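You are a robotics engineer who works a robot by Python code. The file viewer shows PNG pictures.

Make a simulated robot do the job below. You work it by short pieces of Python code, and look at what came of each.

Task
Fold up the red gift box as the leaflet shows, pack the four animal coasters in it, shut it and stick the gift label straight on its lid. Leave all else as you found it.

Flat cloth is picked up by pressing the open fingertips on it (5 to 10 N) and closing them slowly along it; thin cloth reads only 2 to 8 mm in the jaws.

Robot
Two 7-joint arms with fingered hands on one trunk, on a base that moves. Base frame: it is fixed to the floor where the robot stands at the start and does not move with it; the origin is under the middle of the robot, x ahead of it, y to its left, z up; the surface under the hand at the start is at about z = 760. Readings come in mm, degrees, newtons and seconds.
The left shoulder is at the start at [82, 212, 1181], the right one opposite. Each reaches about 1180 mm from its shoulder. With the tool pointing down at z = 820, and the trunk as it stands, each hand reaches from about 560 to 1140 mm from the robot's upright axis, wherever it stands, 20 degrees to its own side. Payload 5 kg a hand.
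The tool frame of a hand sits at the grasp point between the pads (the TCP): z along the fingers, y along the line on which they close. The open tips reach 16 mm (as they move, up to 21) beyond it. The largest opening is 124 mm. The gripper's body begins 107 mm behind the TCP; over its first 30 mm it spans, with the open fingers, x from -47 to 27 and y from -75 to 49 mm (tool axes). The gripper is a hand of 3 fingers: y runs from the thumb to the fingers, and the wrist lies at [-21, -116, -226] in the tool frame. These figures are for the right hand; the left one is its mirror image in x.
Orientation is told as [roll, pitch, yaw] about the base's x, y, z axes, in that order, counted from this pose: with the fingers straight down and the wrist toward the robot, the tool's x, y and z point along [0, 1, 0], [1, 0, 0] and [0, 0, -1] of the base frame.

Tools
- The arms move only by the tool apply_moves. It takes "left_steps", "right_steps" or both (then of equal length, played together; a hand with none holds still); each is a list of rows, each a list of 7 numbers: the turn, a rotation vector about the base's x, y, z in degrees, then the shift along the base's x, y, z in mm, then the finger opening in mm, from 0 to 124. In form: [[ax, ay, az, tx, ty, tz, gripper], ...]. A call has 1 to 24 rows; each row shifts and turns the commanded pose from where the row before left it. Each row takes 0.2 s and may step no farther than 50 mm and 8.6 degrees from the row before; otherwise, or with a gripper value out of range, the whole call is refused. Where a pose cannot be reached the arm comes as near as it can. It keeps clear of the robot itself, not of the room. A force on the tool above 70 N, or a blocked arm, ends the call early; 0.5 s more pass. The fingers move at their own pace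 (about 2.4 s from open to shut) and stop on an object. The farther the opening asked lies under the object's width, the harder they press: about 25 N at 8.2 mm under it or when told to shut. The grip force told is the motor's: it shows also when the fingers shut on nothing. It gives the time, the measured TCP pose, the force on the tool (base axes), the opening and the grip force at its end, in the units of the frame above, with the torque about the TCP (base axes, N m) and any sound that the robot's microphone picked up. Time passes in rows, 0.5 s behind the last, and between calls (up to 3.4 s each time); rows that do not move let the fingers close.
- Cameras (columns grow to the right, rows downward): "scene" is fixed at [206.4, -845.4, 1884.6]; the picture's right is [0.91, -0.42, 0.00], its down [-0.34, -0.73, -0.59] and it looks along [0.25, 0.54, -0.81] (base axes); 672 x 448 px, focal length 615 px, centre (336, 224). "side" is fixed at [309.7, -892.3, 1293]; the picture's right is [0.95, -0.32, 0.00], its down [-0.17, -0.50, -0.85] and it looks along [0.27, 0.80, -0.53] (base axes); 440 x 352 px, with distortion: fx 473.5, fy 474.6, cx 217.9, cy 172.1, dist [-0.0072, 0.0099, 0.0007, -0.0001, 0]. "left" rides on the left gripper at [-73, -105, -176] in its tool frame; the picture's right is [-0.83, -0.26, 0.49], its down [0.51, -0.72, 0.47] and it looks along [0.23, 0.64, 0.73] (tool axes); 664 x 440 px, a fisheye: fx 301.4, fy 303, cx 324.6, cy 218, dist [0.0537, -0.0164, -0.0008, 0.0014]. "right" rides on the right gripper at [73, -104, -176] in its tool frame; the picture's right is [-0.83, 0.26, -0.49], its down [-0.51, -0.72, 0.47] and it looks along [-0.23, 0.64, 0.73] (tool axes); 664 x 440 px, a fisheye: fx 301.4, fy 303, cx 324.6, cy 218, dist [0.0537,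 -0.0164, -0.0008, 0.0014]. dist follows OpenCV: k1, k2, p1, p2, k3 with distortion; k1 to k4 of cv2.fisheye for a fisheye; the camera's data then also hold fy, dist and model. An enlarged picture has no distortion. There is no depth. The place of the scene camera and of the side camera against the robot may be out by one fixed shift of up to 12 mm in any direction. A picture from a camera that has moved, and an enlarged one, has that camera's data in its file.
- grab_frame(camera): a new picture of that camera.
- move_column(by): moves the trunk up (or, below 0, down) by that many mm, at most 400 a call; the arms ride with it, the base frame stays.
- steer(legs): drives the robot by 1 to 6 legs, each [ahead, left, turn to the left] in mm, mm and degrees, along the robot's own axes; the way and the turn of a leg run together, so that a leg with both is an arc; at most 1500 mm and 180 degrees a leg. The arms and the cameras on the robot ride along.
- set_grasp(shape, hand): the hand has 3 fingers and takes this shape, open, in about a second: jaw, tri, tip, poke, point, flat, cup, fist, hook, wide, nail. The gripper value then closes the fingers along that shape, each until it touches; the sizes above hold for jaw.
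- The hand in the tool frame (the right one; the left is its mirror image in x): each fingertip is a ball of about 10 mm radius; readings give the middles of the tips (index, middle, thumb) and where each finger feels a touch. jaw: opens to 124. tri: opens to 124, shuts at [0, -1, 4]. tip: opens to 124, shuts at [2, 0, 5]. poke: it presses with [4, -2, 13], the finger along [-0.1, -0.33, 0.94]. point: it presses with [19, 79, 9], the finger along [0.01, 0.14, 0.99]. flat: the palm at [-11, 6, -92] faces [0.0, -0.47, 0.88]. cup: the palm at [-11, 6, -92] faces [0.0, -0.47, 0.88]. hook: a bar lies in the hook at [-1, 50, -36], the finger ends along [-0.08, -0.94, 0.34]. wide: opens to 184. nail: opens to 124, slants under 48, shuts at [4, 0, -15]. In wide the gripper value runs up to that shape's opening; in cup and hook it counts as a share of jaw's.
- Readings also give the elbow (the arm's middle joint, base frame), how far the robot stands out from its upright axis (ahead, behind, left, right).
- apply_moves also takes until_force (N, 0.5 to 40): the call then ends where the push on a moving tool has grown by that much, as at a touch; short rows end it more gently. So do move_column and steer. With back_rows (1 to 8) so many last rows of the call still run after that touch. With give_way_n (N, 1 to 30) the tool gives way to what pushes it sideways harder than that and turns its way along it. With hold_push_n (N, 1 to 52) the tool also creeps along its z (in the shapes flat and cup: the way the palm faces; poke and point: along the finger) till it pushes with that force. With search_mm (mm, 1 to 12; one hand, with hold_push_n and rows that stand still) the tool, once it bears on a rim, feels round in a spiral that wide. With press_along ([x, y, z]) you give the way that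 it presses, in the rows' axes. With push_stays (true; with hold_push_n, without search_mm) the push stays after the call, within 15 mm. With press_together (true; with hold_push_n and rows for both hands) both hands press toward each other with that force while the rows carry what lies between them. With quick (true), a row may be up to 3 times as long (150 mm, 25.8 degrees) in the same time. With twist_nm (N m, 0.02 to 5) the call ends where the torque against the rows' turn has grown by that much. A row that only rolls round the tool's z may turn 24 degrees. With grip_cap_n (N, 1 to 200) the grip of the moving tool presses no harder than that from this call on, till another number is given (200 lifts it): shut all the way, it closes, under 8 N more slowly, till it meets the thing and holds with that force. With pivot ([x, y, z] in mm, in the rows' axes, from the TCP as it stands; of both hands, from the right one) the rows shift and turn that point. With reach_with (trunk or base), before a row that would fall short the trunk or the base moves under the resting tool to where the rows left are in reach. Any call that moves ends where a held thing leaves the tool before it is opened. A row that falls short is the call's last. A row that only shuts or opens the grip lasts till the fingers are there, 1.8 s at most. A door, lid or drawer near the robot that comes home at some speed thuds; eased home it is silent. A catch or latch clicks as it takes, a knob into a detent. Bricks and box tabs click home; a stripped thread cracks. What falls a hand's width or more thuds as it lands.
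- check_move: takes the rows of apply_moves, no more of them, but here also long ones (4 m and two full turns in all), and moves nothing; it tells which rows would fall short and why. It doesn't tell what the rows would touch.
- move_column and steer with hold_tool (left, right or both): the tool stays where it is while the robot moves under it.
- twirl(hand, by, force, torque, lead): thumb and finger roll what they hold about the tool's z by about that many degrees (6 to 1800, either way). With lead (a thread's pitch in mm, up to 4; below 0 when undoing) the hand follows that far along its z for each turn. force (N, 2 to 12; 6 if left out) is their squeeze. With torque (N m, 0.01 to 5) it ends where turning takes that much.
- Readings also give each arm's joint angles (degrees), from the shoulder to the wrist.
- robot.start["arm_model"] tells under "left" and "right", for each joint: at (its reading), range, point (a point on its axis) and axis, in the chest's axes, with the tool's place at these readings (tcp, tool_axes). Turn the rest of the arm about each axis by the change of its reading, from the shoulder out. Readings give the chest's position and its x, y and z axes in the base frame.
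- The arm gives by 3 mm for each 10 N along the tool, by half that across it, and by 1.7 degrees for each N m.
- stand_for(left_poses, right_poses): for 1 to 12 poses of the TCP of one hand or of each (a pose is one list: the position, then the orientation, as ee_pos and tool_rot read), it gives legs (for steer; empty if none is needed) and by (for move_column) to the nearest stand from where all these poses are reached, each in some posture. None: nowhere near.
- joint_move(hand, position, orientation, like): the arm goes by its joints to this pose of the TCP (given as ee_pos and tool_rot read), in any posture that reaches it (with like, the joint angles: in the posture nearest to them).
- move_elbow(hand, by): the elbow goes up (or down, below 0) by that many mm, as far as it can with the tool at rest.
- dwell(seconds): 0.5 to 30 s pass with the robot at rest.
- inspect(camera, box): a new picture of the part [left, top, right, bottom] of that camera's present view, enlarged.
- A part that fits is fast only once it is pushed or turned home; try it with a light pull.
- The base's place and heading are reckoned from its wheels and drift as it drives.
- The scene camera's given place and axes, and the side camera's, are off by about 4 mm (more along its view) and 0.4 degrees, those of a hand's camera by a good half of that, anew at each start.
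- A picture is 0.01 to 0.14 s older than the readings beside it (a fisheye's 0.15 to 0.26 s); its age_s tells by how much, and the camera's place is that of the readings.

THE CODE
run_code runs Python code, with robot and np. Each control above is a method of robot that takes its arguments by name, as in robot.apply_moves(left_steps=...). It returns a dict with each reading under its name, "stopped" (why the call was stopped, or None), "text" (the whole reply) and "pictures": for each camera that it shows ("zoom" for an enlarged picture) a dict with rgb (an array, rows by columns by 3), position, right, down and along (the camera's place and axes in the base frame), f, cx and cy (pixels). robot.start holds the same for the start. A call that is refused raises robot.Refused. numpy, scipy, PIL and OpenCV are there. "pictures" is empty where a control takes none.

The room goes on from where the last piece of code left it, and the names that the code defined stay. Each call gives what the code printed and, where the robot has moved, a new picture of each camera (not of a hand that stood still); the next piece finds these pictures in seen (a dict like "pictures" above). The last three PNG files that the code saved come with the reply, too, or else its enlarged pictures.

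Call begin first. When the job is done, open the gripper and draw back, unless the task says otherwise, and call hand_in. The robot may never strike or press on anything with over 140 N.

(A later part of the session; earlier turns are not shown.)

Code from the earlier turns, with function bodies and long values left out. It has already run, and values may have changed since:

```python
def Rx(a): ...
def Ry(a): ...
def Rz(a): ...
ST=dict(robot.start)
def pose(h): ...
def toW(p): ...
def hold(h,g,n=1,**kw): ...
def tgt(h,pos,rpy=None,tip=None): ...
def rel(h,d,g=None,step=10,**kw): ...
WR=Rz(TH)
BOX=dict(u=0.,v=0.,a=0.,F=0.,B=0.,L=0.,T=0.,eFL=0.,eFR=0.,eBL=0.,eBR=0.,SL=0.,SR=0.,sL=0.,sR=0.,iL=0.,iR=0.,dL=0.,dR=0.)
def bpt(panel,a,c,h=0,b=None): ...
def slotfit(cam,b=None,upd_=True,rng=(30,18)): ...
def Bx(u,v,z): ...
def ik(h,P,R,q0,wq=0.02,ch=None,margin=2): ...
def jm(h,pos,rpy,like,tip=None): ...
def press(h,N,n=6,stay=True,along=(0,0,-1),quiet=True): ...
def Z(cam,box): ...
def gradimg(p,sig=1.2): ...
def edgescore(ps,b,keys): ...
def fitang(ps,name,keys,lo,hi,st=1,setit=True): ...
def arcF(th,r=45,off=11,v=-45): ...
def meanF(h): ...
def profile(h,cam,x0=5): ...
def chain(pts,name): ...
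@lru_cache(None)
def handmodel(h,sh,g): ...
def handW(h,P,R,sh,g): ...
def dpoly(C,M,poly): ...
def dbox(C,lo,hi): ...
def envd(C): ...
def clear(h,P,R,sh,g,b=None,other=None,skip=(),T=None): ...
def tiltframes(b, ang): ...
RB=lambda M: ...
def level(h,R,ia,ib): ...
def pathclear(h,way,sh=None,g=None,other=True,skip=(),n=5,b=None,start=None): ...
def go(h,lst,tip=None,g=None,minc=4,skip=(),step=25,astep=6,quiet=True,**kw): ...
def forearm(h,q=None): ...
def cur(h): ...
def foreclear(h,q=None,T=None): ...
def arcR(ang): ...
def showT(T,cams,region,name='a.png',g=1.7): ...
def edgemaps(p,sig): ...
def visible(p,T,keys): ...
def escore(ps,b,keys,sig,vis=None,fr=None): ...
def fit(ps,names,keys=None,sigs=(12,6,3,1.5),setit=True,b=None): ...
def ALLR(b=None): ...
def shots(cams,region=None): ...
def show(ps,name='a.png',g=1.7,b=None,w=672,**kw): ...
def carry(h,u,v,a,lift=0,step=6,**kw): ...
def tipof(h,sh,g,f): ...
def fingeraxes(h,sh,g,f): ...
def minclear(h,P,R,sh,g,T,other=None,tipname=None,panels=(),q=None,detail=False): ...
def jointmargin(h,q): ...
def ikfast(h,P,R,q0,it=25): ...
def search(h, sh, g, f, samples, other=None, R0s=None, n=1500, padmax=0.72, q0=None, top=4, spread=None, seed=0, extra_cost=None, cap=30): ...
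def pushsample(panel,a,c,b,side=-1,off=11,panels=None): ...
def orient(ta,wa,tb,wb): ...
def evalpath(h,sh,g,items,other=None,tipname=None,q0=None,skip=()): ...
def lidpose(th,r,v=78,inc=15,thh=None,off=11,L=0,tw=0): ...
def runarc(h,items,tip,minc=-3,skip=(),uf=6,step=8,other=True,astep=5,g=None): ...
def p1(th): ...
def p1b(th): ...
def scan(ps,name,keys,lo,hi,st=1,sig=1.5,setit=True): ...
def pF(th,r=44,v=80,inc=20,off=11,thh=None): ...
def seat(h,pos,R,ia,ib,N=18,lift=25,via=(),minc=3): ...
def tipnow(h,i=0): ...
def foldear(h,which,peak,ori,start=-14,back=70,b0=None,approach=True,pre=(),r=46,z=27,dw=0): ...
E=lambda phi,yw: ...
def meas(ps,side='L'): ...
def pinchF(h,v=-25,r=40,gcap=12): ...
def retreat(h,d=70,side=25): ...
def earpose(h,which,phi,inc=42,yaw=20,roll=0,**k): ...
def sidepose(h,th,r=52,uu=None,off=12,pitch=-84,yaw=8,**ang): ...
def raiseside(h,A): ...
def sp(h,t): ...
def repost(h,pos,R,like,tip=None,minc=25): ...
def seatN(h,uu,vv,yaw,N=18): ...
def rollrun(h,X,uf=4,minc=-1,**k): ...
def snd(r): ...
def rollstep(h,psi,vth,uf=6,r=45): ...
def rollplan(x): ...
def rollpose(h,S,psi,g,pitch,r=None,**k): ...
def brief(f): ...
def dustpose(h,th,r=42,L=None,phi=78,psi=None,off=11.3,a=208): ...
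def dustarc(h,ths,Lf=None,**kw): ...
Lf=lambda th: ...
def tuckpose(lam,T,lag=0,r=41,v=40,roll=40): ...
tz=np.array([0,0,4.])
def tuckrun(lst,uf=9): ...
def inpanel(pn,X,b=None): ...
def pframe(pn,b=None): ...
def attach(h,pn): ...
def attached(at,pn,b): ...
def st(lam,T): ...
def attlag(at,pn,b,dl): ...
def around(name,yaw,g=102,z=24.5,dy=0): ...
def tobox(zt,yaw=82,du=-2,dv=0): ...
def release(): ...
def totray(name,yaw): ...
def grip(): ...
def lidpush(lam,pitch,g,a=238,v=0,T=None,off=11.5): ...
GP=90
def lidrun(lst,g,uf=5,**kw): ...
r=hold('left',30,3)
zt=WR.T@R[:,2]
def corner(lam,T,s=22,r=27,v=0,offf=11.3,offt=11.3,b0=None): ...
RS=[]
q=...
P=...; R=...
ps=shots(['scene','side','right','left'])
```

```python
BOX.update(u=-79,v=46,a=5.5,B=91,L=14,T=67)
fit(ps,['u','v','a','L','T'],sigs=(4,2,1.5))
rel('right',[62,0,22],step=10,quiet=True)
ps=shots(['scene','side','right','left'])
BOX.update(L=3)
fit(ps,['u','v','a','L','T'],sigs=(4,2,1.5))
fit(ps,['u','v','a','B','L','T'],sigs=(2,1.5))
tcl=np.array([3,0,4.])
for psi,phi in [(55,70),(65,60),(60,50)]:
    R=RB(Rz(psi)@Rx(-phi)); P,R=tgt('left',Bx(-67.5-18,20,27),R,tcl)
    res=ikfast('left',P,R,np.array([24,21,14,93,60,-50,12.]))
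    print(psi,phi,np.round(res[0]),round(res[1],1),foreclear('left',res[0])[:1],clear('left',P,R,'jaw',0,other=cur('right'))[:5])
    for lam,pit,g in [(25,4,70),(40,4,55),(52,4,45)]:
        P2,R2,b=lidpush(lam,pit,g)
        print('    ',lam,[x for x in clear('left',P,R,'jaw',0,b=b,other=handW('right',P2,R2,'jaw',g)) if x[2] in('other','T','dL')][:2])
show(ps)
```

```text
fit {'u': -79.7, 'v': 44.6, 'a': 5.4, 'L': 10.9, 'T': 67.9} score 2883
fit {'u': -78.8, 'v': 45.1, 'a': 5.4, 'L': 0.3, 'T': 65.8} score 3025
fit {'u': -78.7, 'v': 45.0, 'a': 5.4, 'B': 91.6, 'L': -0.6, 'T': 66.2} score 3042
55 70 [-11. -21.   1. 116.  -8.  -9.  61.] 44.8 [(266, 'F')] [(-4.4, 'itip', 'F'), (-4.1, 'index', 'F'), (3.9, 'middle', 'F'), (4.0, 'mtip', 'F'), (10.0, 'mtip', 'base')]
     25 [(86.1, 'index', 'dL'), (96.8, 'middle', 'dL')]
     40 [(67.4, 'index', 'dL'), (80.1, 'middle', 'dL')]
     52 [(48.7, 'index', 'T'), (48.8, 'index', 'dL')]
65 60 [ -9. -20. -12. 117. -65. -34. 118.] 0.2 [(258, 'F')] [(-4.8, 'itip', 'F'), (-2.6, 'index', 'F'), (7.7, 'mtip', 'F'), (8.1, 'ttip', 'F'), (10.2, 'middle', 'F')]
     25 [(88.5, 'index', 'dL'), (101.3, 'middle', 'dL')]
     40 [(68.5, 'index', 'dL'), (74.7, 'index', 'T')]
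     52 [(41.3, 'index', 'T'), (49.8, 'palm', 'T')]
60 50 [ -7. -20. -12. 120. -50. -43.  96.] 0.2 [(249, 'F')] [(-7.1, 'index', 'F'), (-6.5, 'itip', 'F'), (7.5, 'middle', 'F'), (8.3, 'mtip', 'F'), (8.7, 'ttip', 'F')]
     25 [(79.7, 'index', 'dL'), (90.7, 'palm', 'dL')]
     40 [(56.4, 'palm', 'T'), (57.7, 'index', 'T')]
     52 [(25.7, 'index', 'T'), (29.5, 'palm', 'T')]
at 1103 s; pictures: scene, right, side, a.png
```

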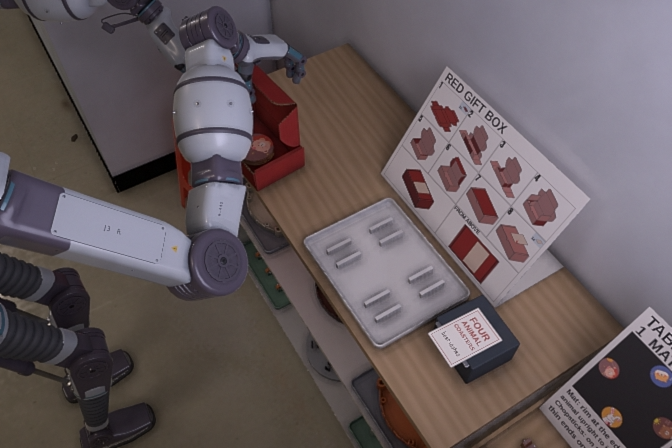

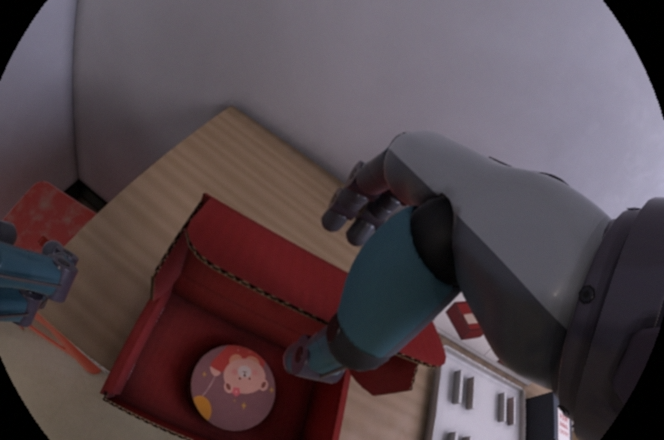

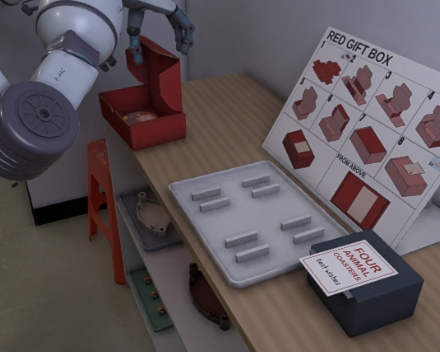

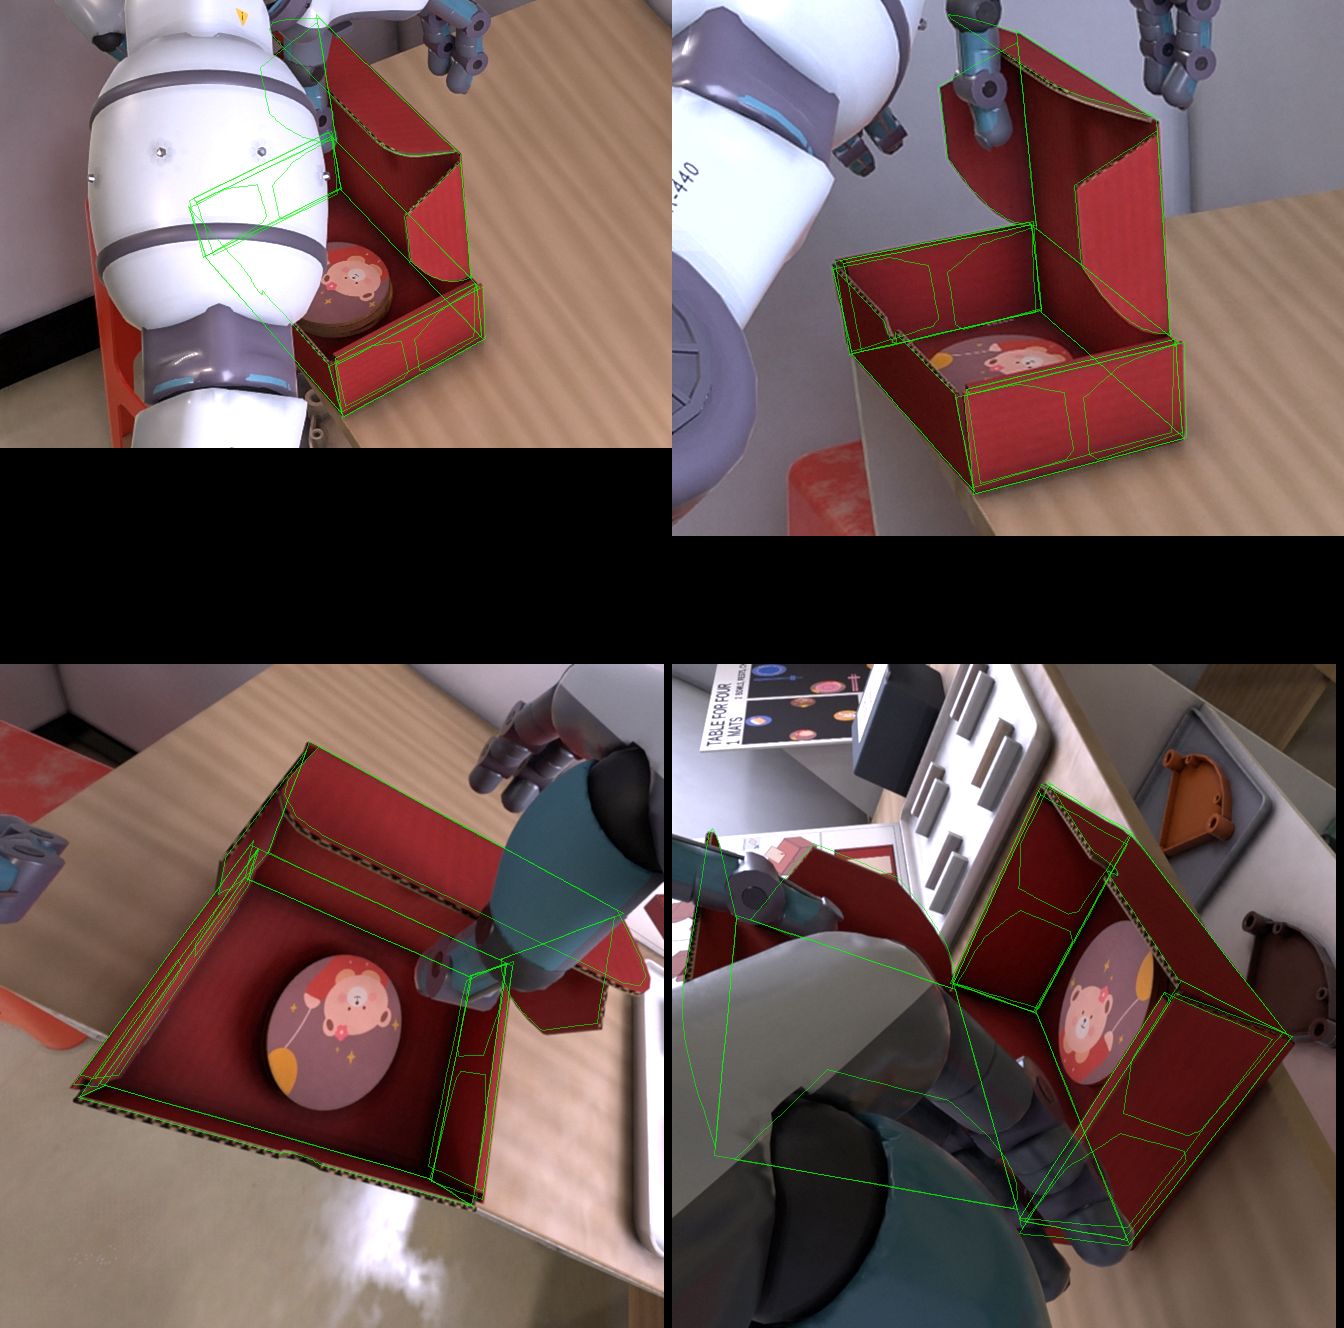

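```python
qL=np.array(ST['left_joint angles'],float)
def frontfit(M,g,vv,z,sh='jaw',gap=0):
    R=RB(M); uu=-130.
    for i in range(3):
        P,R=tgt('left',Bx(uu,vv,z),R,tz)
        c=[x for x in clear('left',P,R,sh,g) if x[2]=='F']
        uu+=c[0][0]-gap
    P,R=tgt('left',Bx(uu,vv,z),R,tz); return P,R,uu,c
for nm,M,g,vv,z in [('p60',Rz(4)@Ry(-60)@Rz(-90),60,5,24),('p50',Rz(5)@Ry(-50)@Rz(-90),60,5,24),('side',Rz(0)@Rx(-72),0,-25,27),('side15',Rz(12)@Rx(-65),0,-20,27)]:
    P,R,uu,c=frontfit(M,g,vv,z)
    res=ikfast('left',P,R,qL)
    print(nm,round(uu),np.round(res[0]),round(res[1],1),foreclear('left',res[0])[:1],clear('left',P,R,'jaw',g,other=cur('right'))[:7])
    for lam,pit,g2 in [(25,4,70),(40,4,55),(56,4,45)]:
        P2,R2,b=lidpush(lam,pit,g2)
        print('    ',lam,[x for x in clear('left',P,R,'jaw',g,b=b,other=handW('right',P2,R2,'jaw',g2)) if x[2] in('other','T','dL')][:2])
```

```text
p60 -92 [  7.  26. -32. 123.  -2. -34. -52.] 0.0 [(217, 'F')] [(-0.0, 'mtip', 'F'), (9.1, 'middle', 'F'), (13.9, 'itip', 'F'), (15.4, 'ttip', 'F'), (19.8, 'itip', 'base'), (21.7, 'itip', 'table'), (23.1, 'index', 'F')]
     25 [(109.5, 'middle', 'other'), (110.4, 'palm', 'other')]
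     40 [(84.9, 'middle', 'T'), (95.6, 'palm', 'other')]
     56 [(40.1, 'middle', 'T'), (59.7, 'thumb', 'T')]
p50 -94 [ 13.  29. -35. 125.   6. -44. -46.] 0.0 [(206, 'F')] [(-0.0, 'mtip', 'F'), (7.1, 'middle', 'F'), (16.9, 'itip', 'F'), (18.6, 'ttip', 'F'), (22.8, 'itip', 'base'), (24.6, 'index', 'F'), (24.7, 'itip', 'table')]
     25 [(94.3, 'palm', 'other'), (98.8, 'middle', 'other')]
     40 [(75.5, 'middle', 'T'), (78.6, 'palm', 'other')]
     56 [(32.1, 'middle', 'T'), (52.1, 'palm', 'T')]
side -129 [  2.  22. -17. 111.  73. -25.  18.] 0.0 [(199, 'F')] [(-0.0, 'middle', 'F'), (6.7, 'index', 'F'), (7.4, 'palm', 'F'), (14.1, 'middle', 'base'), (16.2, 'middle', 'eFL'), (18.7, 'middle', 'iL'), (19.1, 'palm', 'eFL')]
     25 [(76.8, 'palm', 'dL'), (78.6, 'index', 'dL')]
     40 [(54.9, 'palm', 'dL'), (57.6, 'index', 'dL')]
     56 [(21.2, 'palm', 'T'), (25.3, 'index', 'T')]
side15 -119 [ -3.   7.  -8. 117.  43. -32.  31.] 0.0 [(219, 'F')] [(-0.0, 'middle', 'F'), (6.4, 'index', 'F'), (16.9, 'middle', 'eFL'), (18.9, 'middle', 'base'), (18.9, 'palm', 'F'), (22.0, 'middle', 'SL'), (22.5, 'middle', 'iL')]
     25 [(79.0, 'palm', 'dL'), (80.1, 'index', 'dL')]
     40 [(55.0, 'palm', 'dL'), (56.4, 'index', 'dL')]
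     56 [(13.0, 'palm', 'T'), (15.7, 'index', 'T')]
at 1103 s; pictures: none, as the robot has not moved
```

```python
MF=Rz(-7)@Ry(-60)@Rz(-90)
P,R,uu,c=frontfit(MF,60,3,24); print(uu,c[:4])
Pw=toW(P); ub=Rz(BOX['a'])@np.array([1,0,0.])
go('left',[(Bx(-140,170,90),RB(Ry(-45)@Rz(-90))),(Pw-ub*40+[0,40,15],R),(Pw-ub*12,R)],g=60,minc=6)
print(ST['left_joint angles'])
print(clear('right',*pose('right'),'jaw',GP)[:5])
rel('right',ub*14,quiet=True)
r=rel('left',ub*26,step=3,until_force=4,quiet=True); print(r['stopped'],meanF('left'))
BOX['u']+=14; BOX['v']+=1.3
rel('right',ub*14,quiet=True)
r=rel('left',ub*14,step=3,until_force=4,quiet=True); print(r['stopped'],meanF('left'))
BOX['u']+=14; BOX['v']+=1.3
ps=shots(['scene','side','right','left'])
fit(ps,['u','v','a','L','T'],sigs=(4,2,1.5))
fit(ps,['u','v','a','B','L','T','F'],sigs=(2,1.5))
print(clear('left',*pose('left'),'jaw',60)[:4])
show(ps)
```

```text
-83.9 [(0.0, 'ttip', 'F'), (0.1, 'mtip', 'F'), (11.7, 'middle', 'F'), (13.2, 'thumb', 'F')]
[9.7, 32.0, -32.9, 122.5, 18.1, -29.4, -67.8]
[(-6.1, 'thumb', 'T'), (20.8, 'ttip', 'T'), (39.6, 'itip', 'L'), (39.8, 'index', 'L'), (39.8, 'index', 'T')]
None [0.3 0.  0.3]
None [-0.  -0.1 -0. ]
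fit {'u': -49.2, 'v': 48.3, 'a': 3.8, 'L': 0.2, 'T': 63.5} score 2683
fit {'u': -49.9, 'v': 48.2, 'a': 3.9, 'B': 91.3, 'L': 0.3, 'T': 63.8, 'F': 86.9} score 2715
[(2.2, 'mtip', 'F'), (3.9, 'ttip', 'F'), (7.0, 'itip', 'table'), (13.7, 'middle', 'F')]
at 1113 s; pictures: scene, right, left, side, a.png
```

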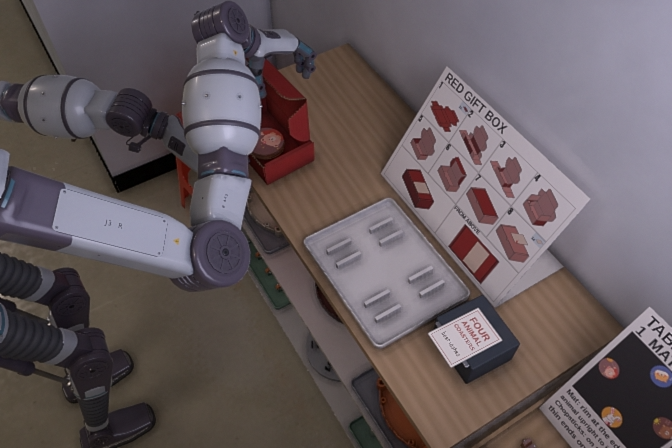

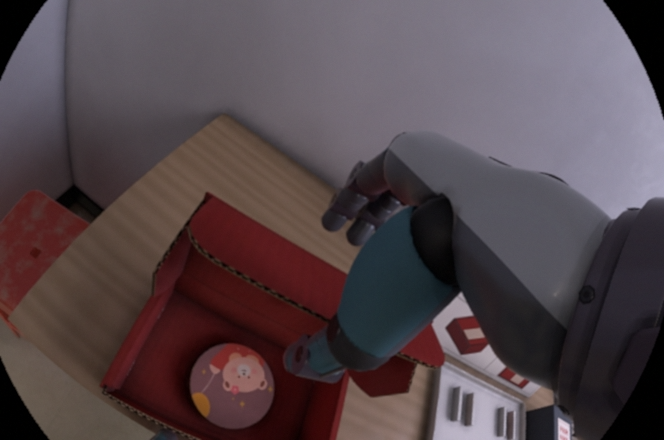

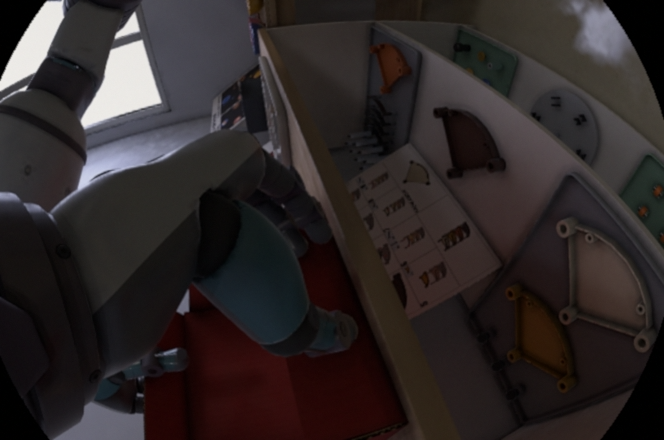

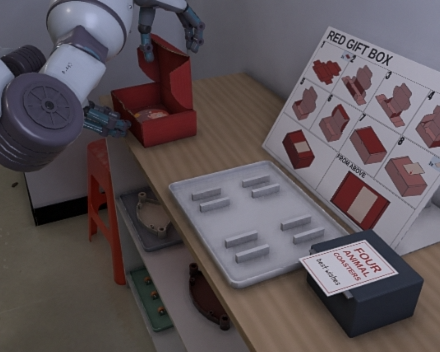

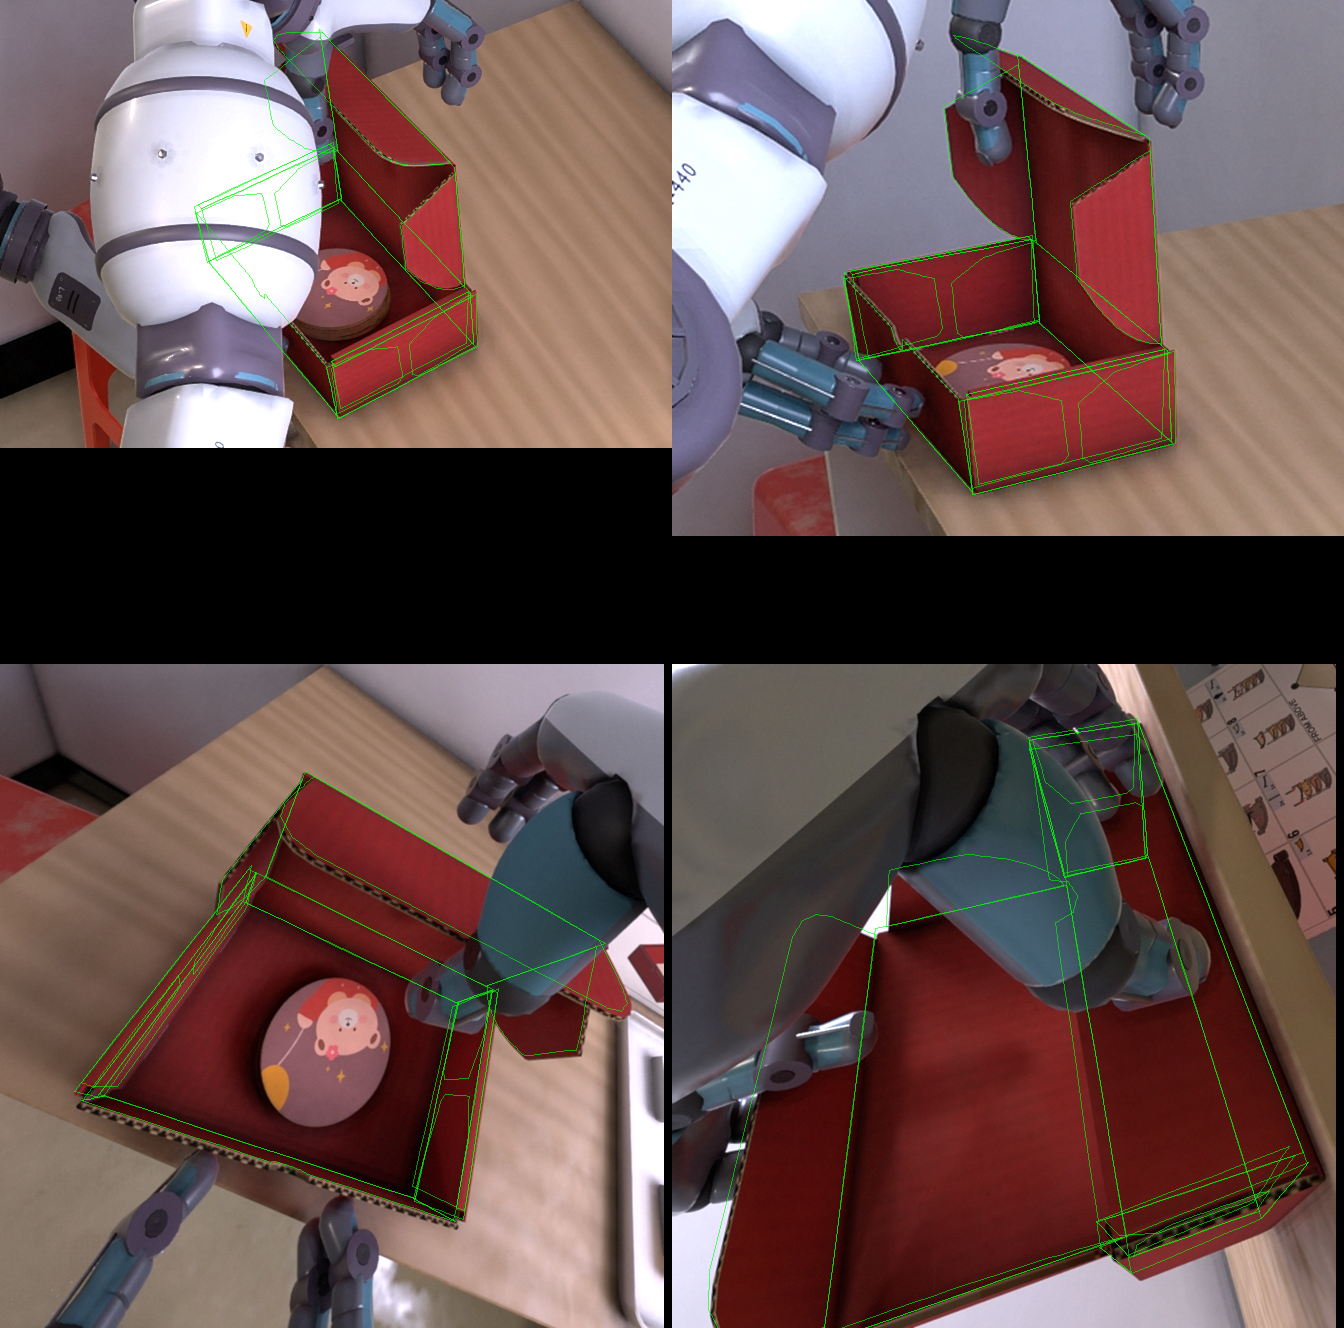

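```python
BOX['T']=67; BOX['F']=85
lidrun([(0,0,247),(12,2,243),(24,4,239),(36,5,235)],GP)
print(meanF('left'))
ps=shots(['scene','side','right'])
BOX.update(st(33,67))
fit(ps,['u','v','a','L','T'],sigs=(4,2,1.5))
show(ps+shots(['left']))
```

```text
arc done F [1.4 0.1 2.2] min clr (0.4, 'itip', 'L')  {}
[-0.3  0.1 -0.2]
fit {'u': -48.7, 'v': 51.5, 'a': 4.4, 'L': 34.2, 'T': 63.7} score 1836
at 1120 s; pictures: scene, right, side, a.png
```

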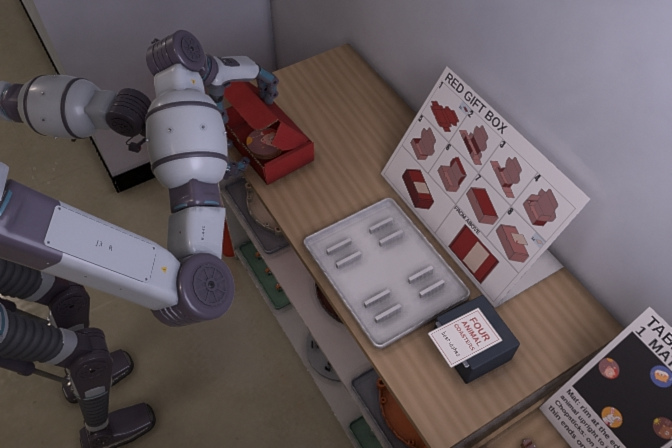

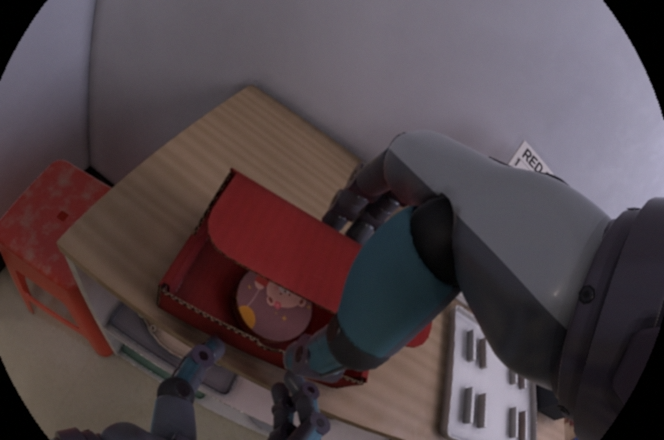

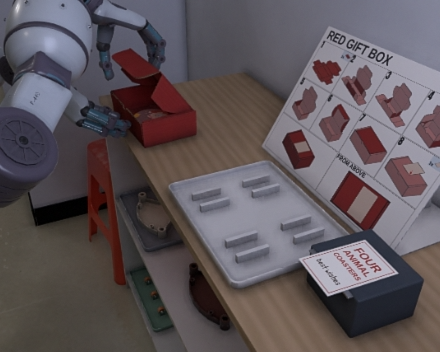

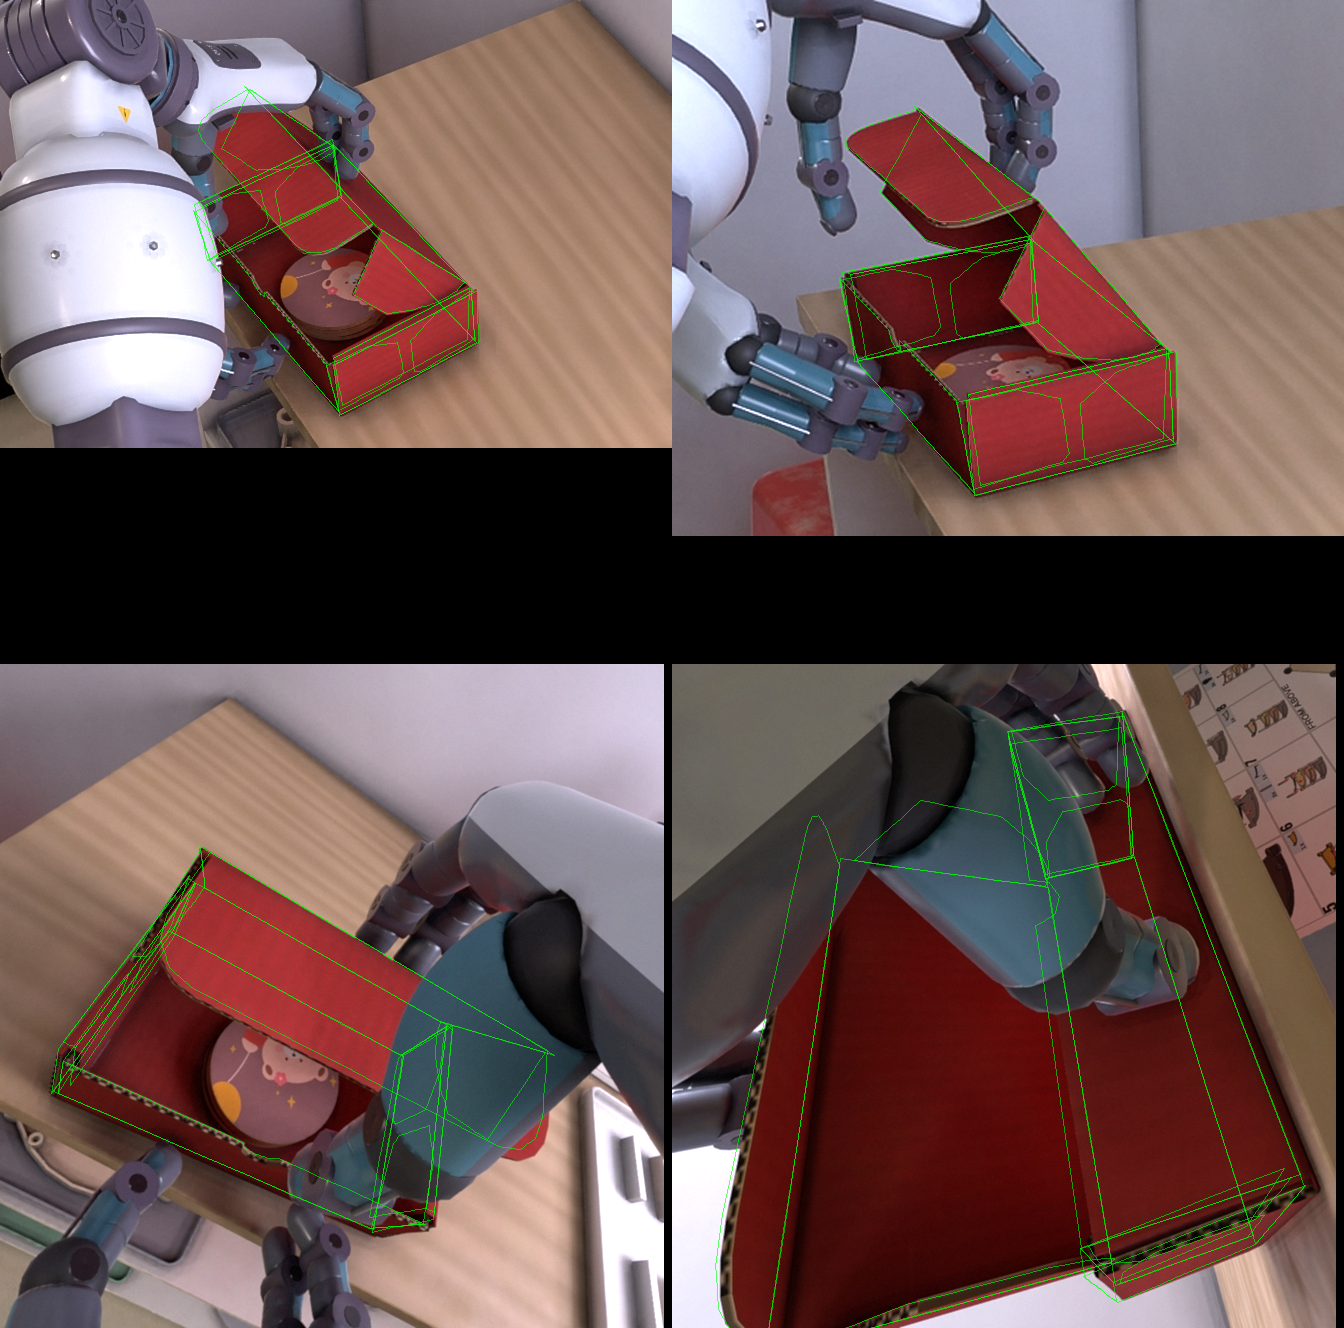

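```python
lidrun([(44,5,235),(54,5,236)],GP)
print(meanF('left'))
ps=shots(['scene','side','right'])
BOX.update(st(53,64))
fit(ps,['u','v','a','L','T'],sigs=(4,2,1.5))
fit(ps,['u','v','a','B','L','T','F'],sigs=(2,1.5))
show(ps+shots(['left']))
```

```text
arc done F [ 1.4 -0.4  1.7] min clr (0.5, 'mtip', 'L')  {}
[-0.8  0.   0.2]
fit {'u': -48.6, 'v': 50.8, 'a': 4.3, 'L': 52.2, 'T': 63.7} score 1704
fit {'u': -49.6, 'v': 50.8, 'a': 4.4, 'B': 89.8, 'L': 53.9, 'T': 62.9, 'F': 87.3} score 1760
at 1123 s; pictures: scene, right, side, a.png
```

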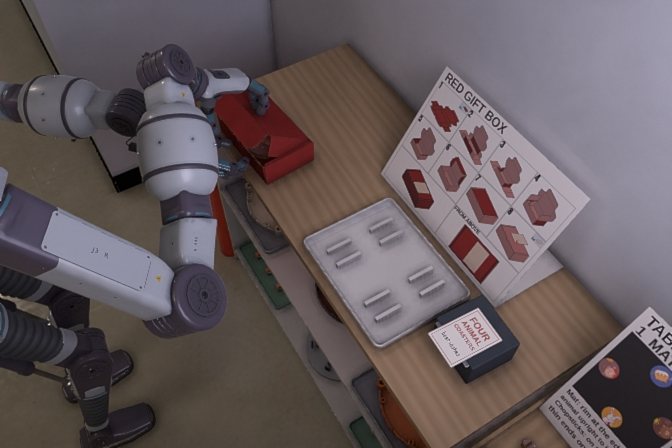

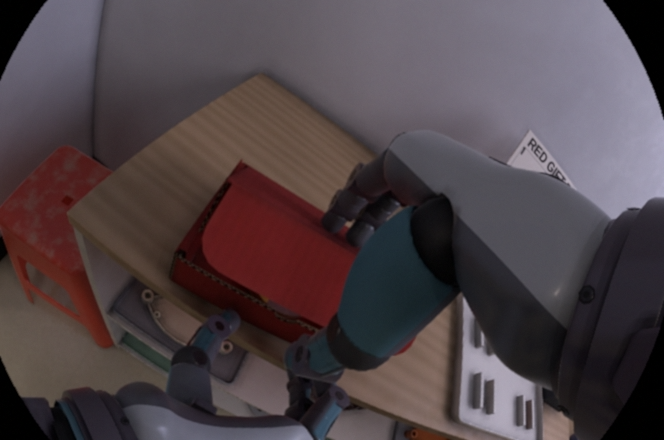

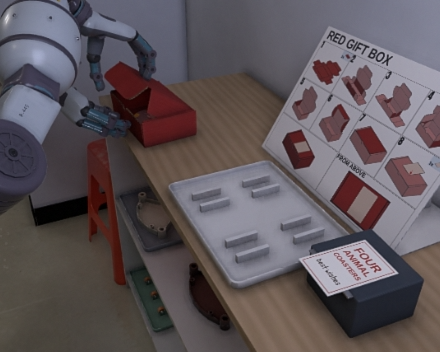

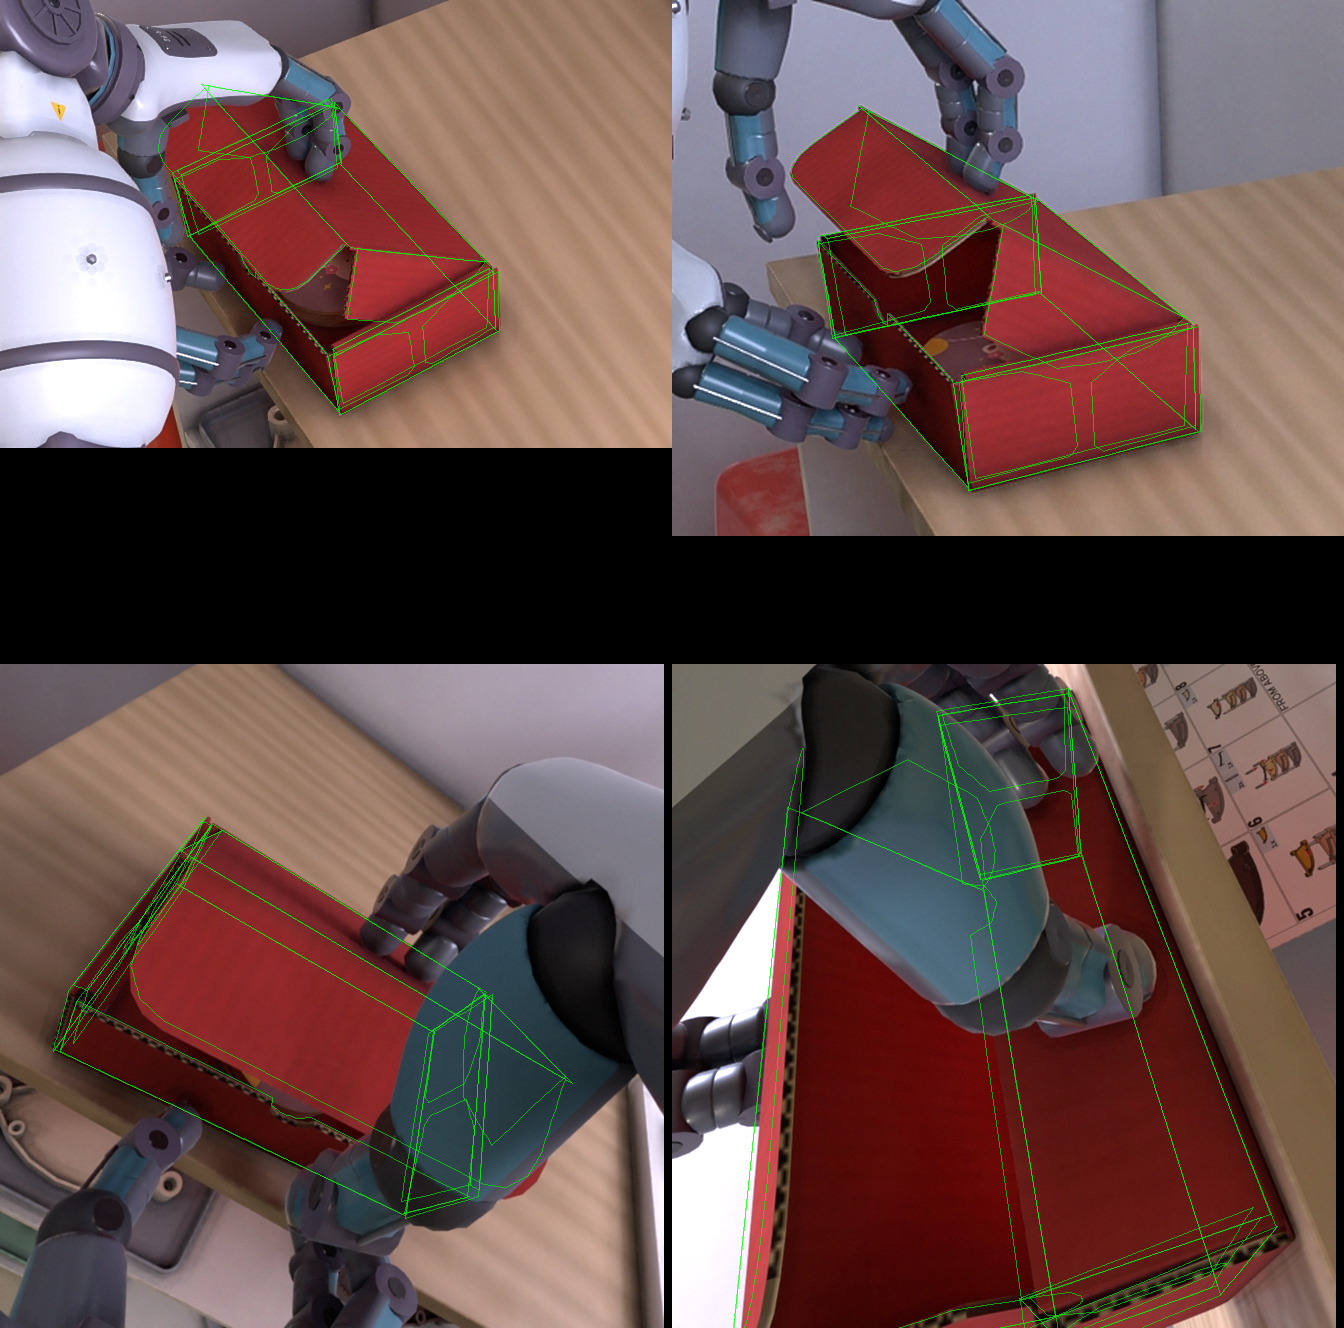

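```python
BOX['F']=85.5
ub=Rz(BOX['a'])@np.array([1,0,0.])
lidrun([(54,5,233)],GP)
P,R=pose('left'); Pw=toW(P)
rel('left',-ub*30,step=6,quiet=True)
print(meanF('right'))
MB=Rz(4.7)@Ry(22)@Rz(-90); RBk=RB(MB)
tb=(tipof('left','jaw',90,'i')+tipof('left','jaw',90,'t'))/2
P2,_=tgt('left',Bx(67.5+11.5,0,23),RBk,tb); Pb=toW(P2)
print(clear('left',P2,RBk,'jaw',90,other=cur('right'))[:8], ikfast('left',P2,RBk,np.array([64,21,-43,65,78,-81,-58.])))
go('left',[(Bx(-135,200,70),RB(Ry(-40)@Rz(-90))),(Bx(0,215,90),RB(Ry(0)@Rz(-90))),(Pb+ub*35+[0,190,40],RBk),(Pb+ub*30+[0,0,25],RBk),(Pb+ub*14,RBk)],g=90,minc=5)
print(ST['left_joint angles'],foreclear('left'),meanF('right'))
ps=shots(['scene','side','right','left'])
fit(ps,['u','v','a','L','T'],sigs=(4,2,1.5))
fit(ps,['u','v','a','B','L','T'],sigs=(2,1.5))
show(ps)
```

```text
arc done F [ 0.3 -0.3  1.1] min clr (0.5, 'mtip', 'L')  {}
[ 0.9 -0.   1.4]
[(0.7, 'ttip', 'B'), (1.7, 'itip', 'B'), (3.9, 'mtip', 'table'), (5.0, 'index', 'B'), (5.9, 'thumb', 'B'), (11.6, 'ttip', 'table'), (12.4, 'thumb', 'L'), (12.8, 'index', 'L')] (array([ 66.3,  18. , -43. ,  55. ,  83.3, -85. , -53.9]), np.float64(0.010223255157835506))
Traceback (most recent call last):
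  File "code151", line 11, in <module>
    go('left',[(Bx(-135,200,70),RB(Ry(-40)@Rz(-90))),(Bx(0,215,90),RB(Ry(0)@Rz(-90))),(Pb+ub*35+[0,190,40],RBk),(Pb+ub*30+[0,0,25],RBk),(Pb+ub*14,RBk)],g=90,minc=5)
    ~~^^^^^^^^^^^^^^^^^^^^^^^^^^^^^^^^^^^^^^^^^^^^^^^^^^^^^^^^^^^^^^^^^^^^^^^^^^^^^^^^^^^^^^^^^^^^^^^^^^^^^^^^^^^^^^^^^^^^^^^^^^^^^^^^^^^^^^^^^^^^^^^^^^^^^^^^^^^^^^
  File "code42", line 18, in go
    if c[0][0]<minc: raise RuntimeError('clearance '+str(c))
                     ^^^^^^^^^^^^^^^^^^^^^^^^^^^^^^^^^^^^^^^
RuntimeError: clearance [(3.9, 'mtip', 'table'), (11.6, 'ttip', 'table'), (13.9, 'itip', 'table'), (14.7, 'ttip', 'B'), (15.7, 'itip', 'B')]
at 1126 s; pictures: scene, left, side
```

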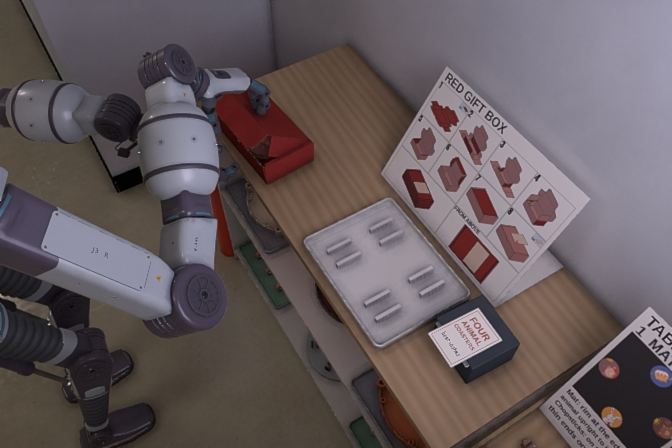

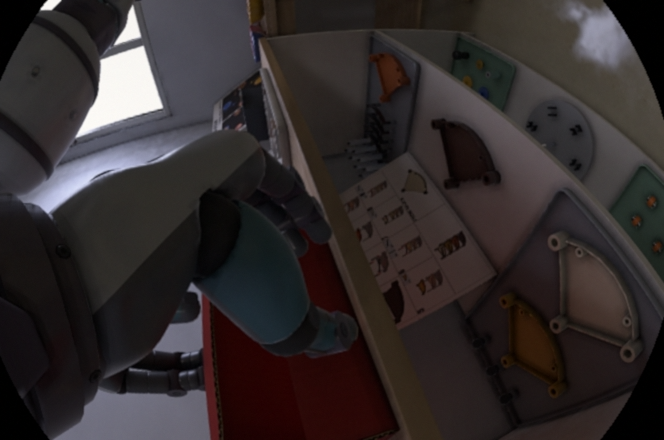

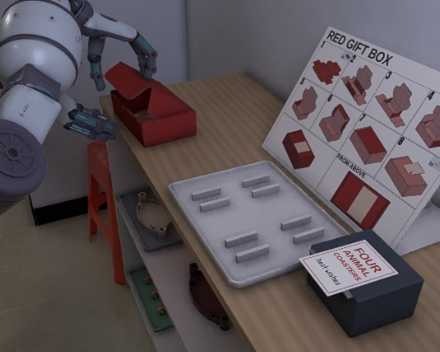

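```python
Pb=Pb+[0,0,3]
go('left',[(Bx(-135,200,70),RB(Ry(-40)@Rz(-90))),(Bx(0,215,90),RB(Ry(0)@Rz(-90))),(Pb+ub*35+[0,190,40],RBk),(Pb+ub*30+[0,0,25],RBk),(Pb+ub*14,RBk)],g=90,minc=5)
print(ST['left_joint angles'],foreclear('left'),meanF('right'))
ps=shots(['scene','side','right','left'])
fit(ps,['u','v','a','L','T'],sigs=(4,2,1.5))
fit(ps,['u','v','a','B','L','T'],sigs=(2,1.5))
print(clear('left',*pose('left'),'jaw',90)[:5])
show(ps)
```

```text
[68.2, 17.7, -44.6, 52.6, 84.9, -84.7, -55.0] [(79, 'L'), (80, 'dL'), (82, 'T')] [0.7 0.  0.8]
fit {'u': -53.3, 'v': 52.6, 'a': 4.9, 'L': 52.2, 'T': 63.2} score 2482
fit {'u': -52.8, 'v': 52.6, 'a': 4.9, 'B': 90.6, 'L': 51.3, 'T': 63.7} score 2503
[(8.8, 'mtip', 'table'), (15.1, 'itip', 'B'), (15.2, 'ttip', 'B'), (16.0, 'ttip', 'table'), (18.5, 'index', 'B')]
at 1134 s; pictures: scene, left, side, a.png
```

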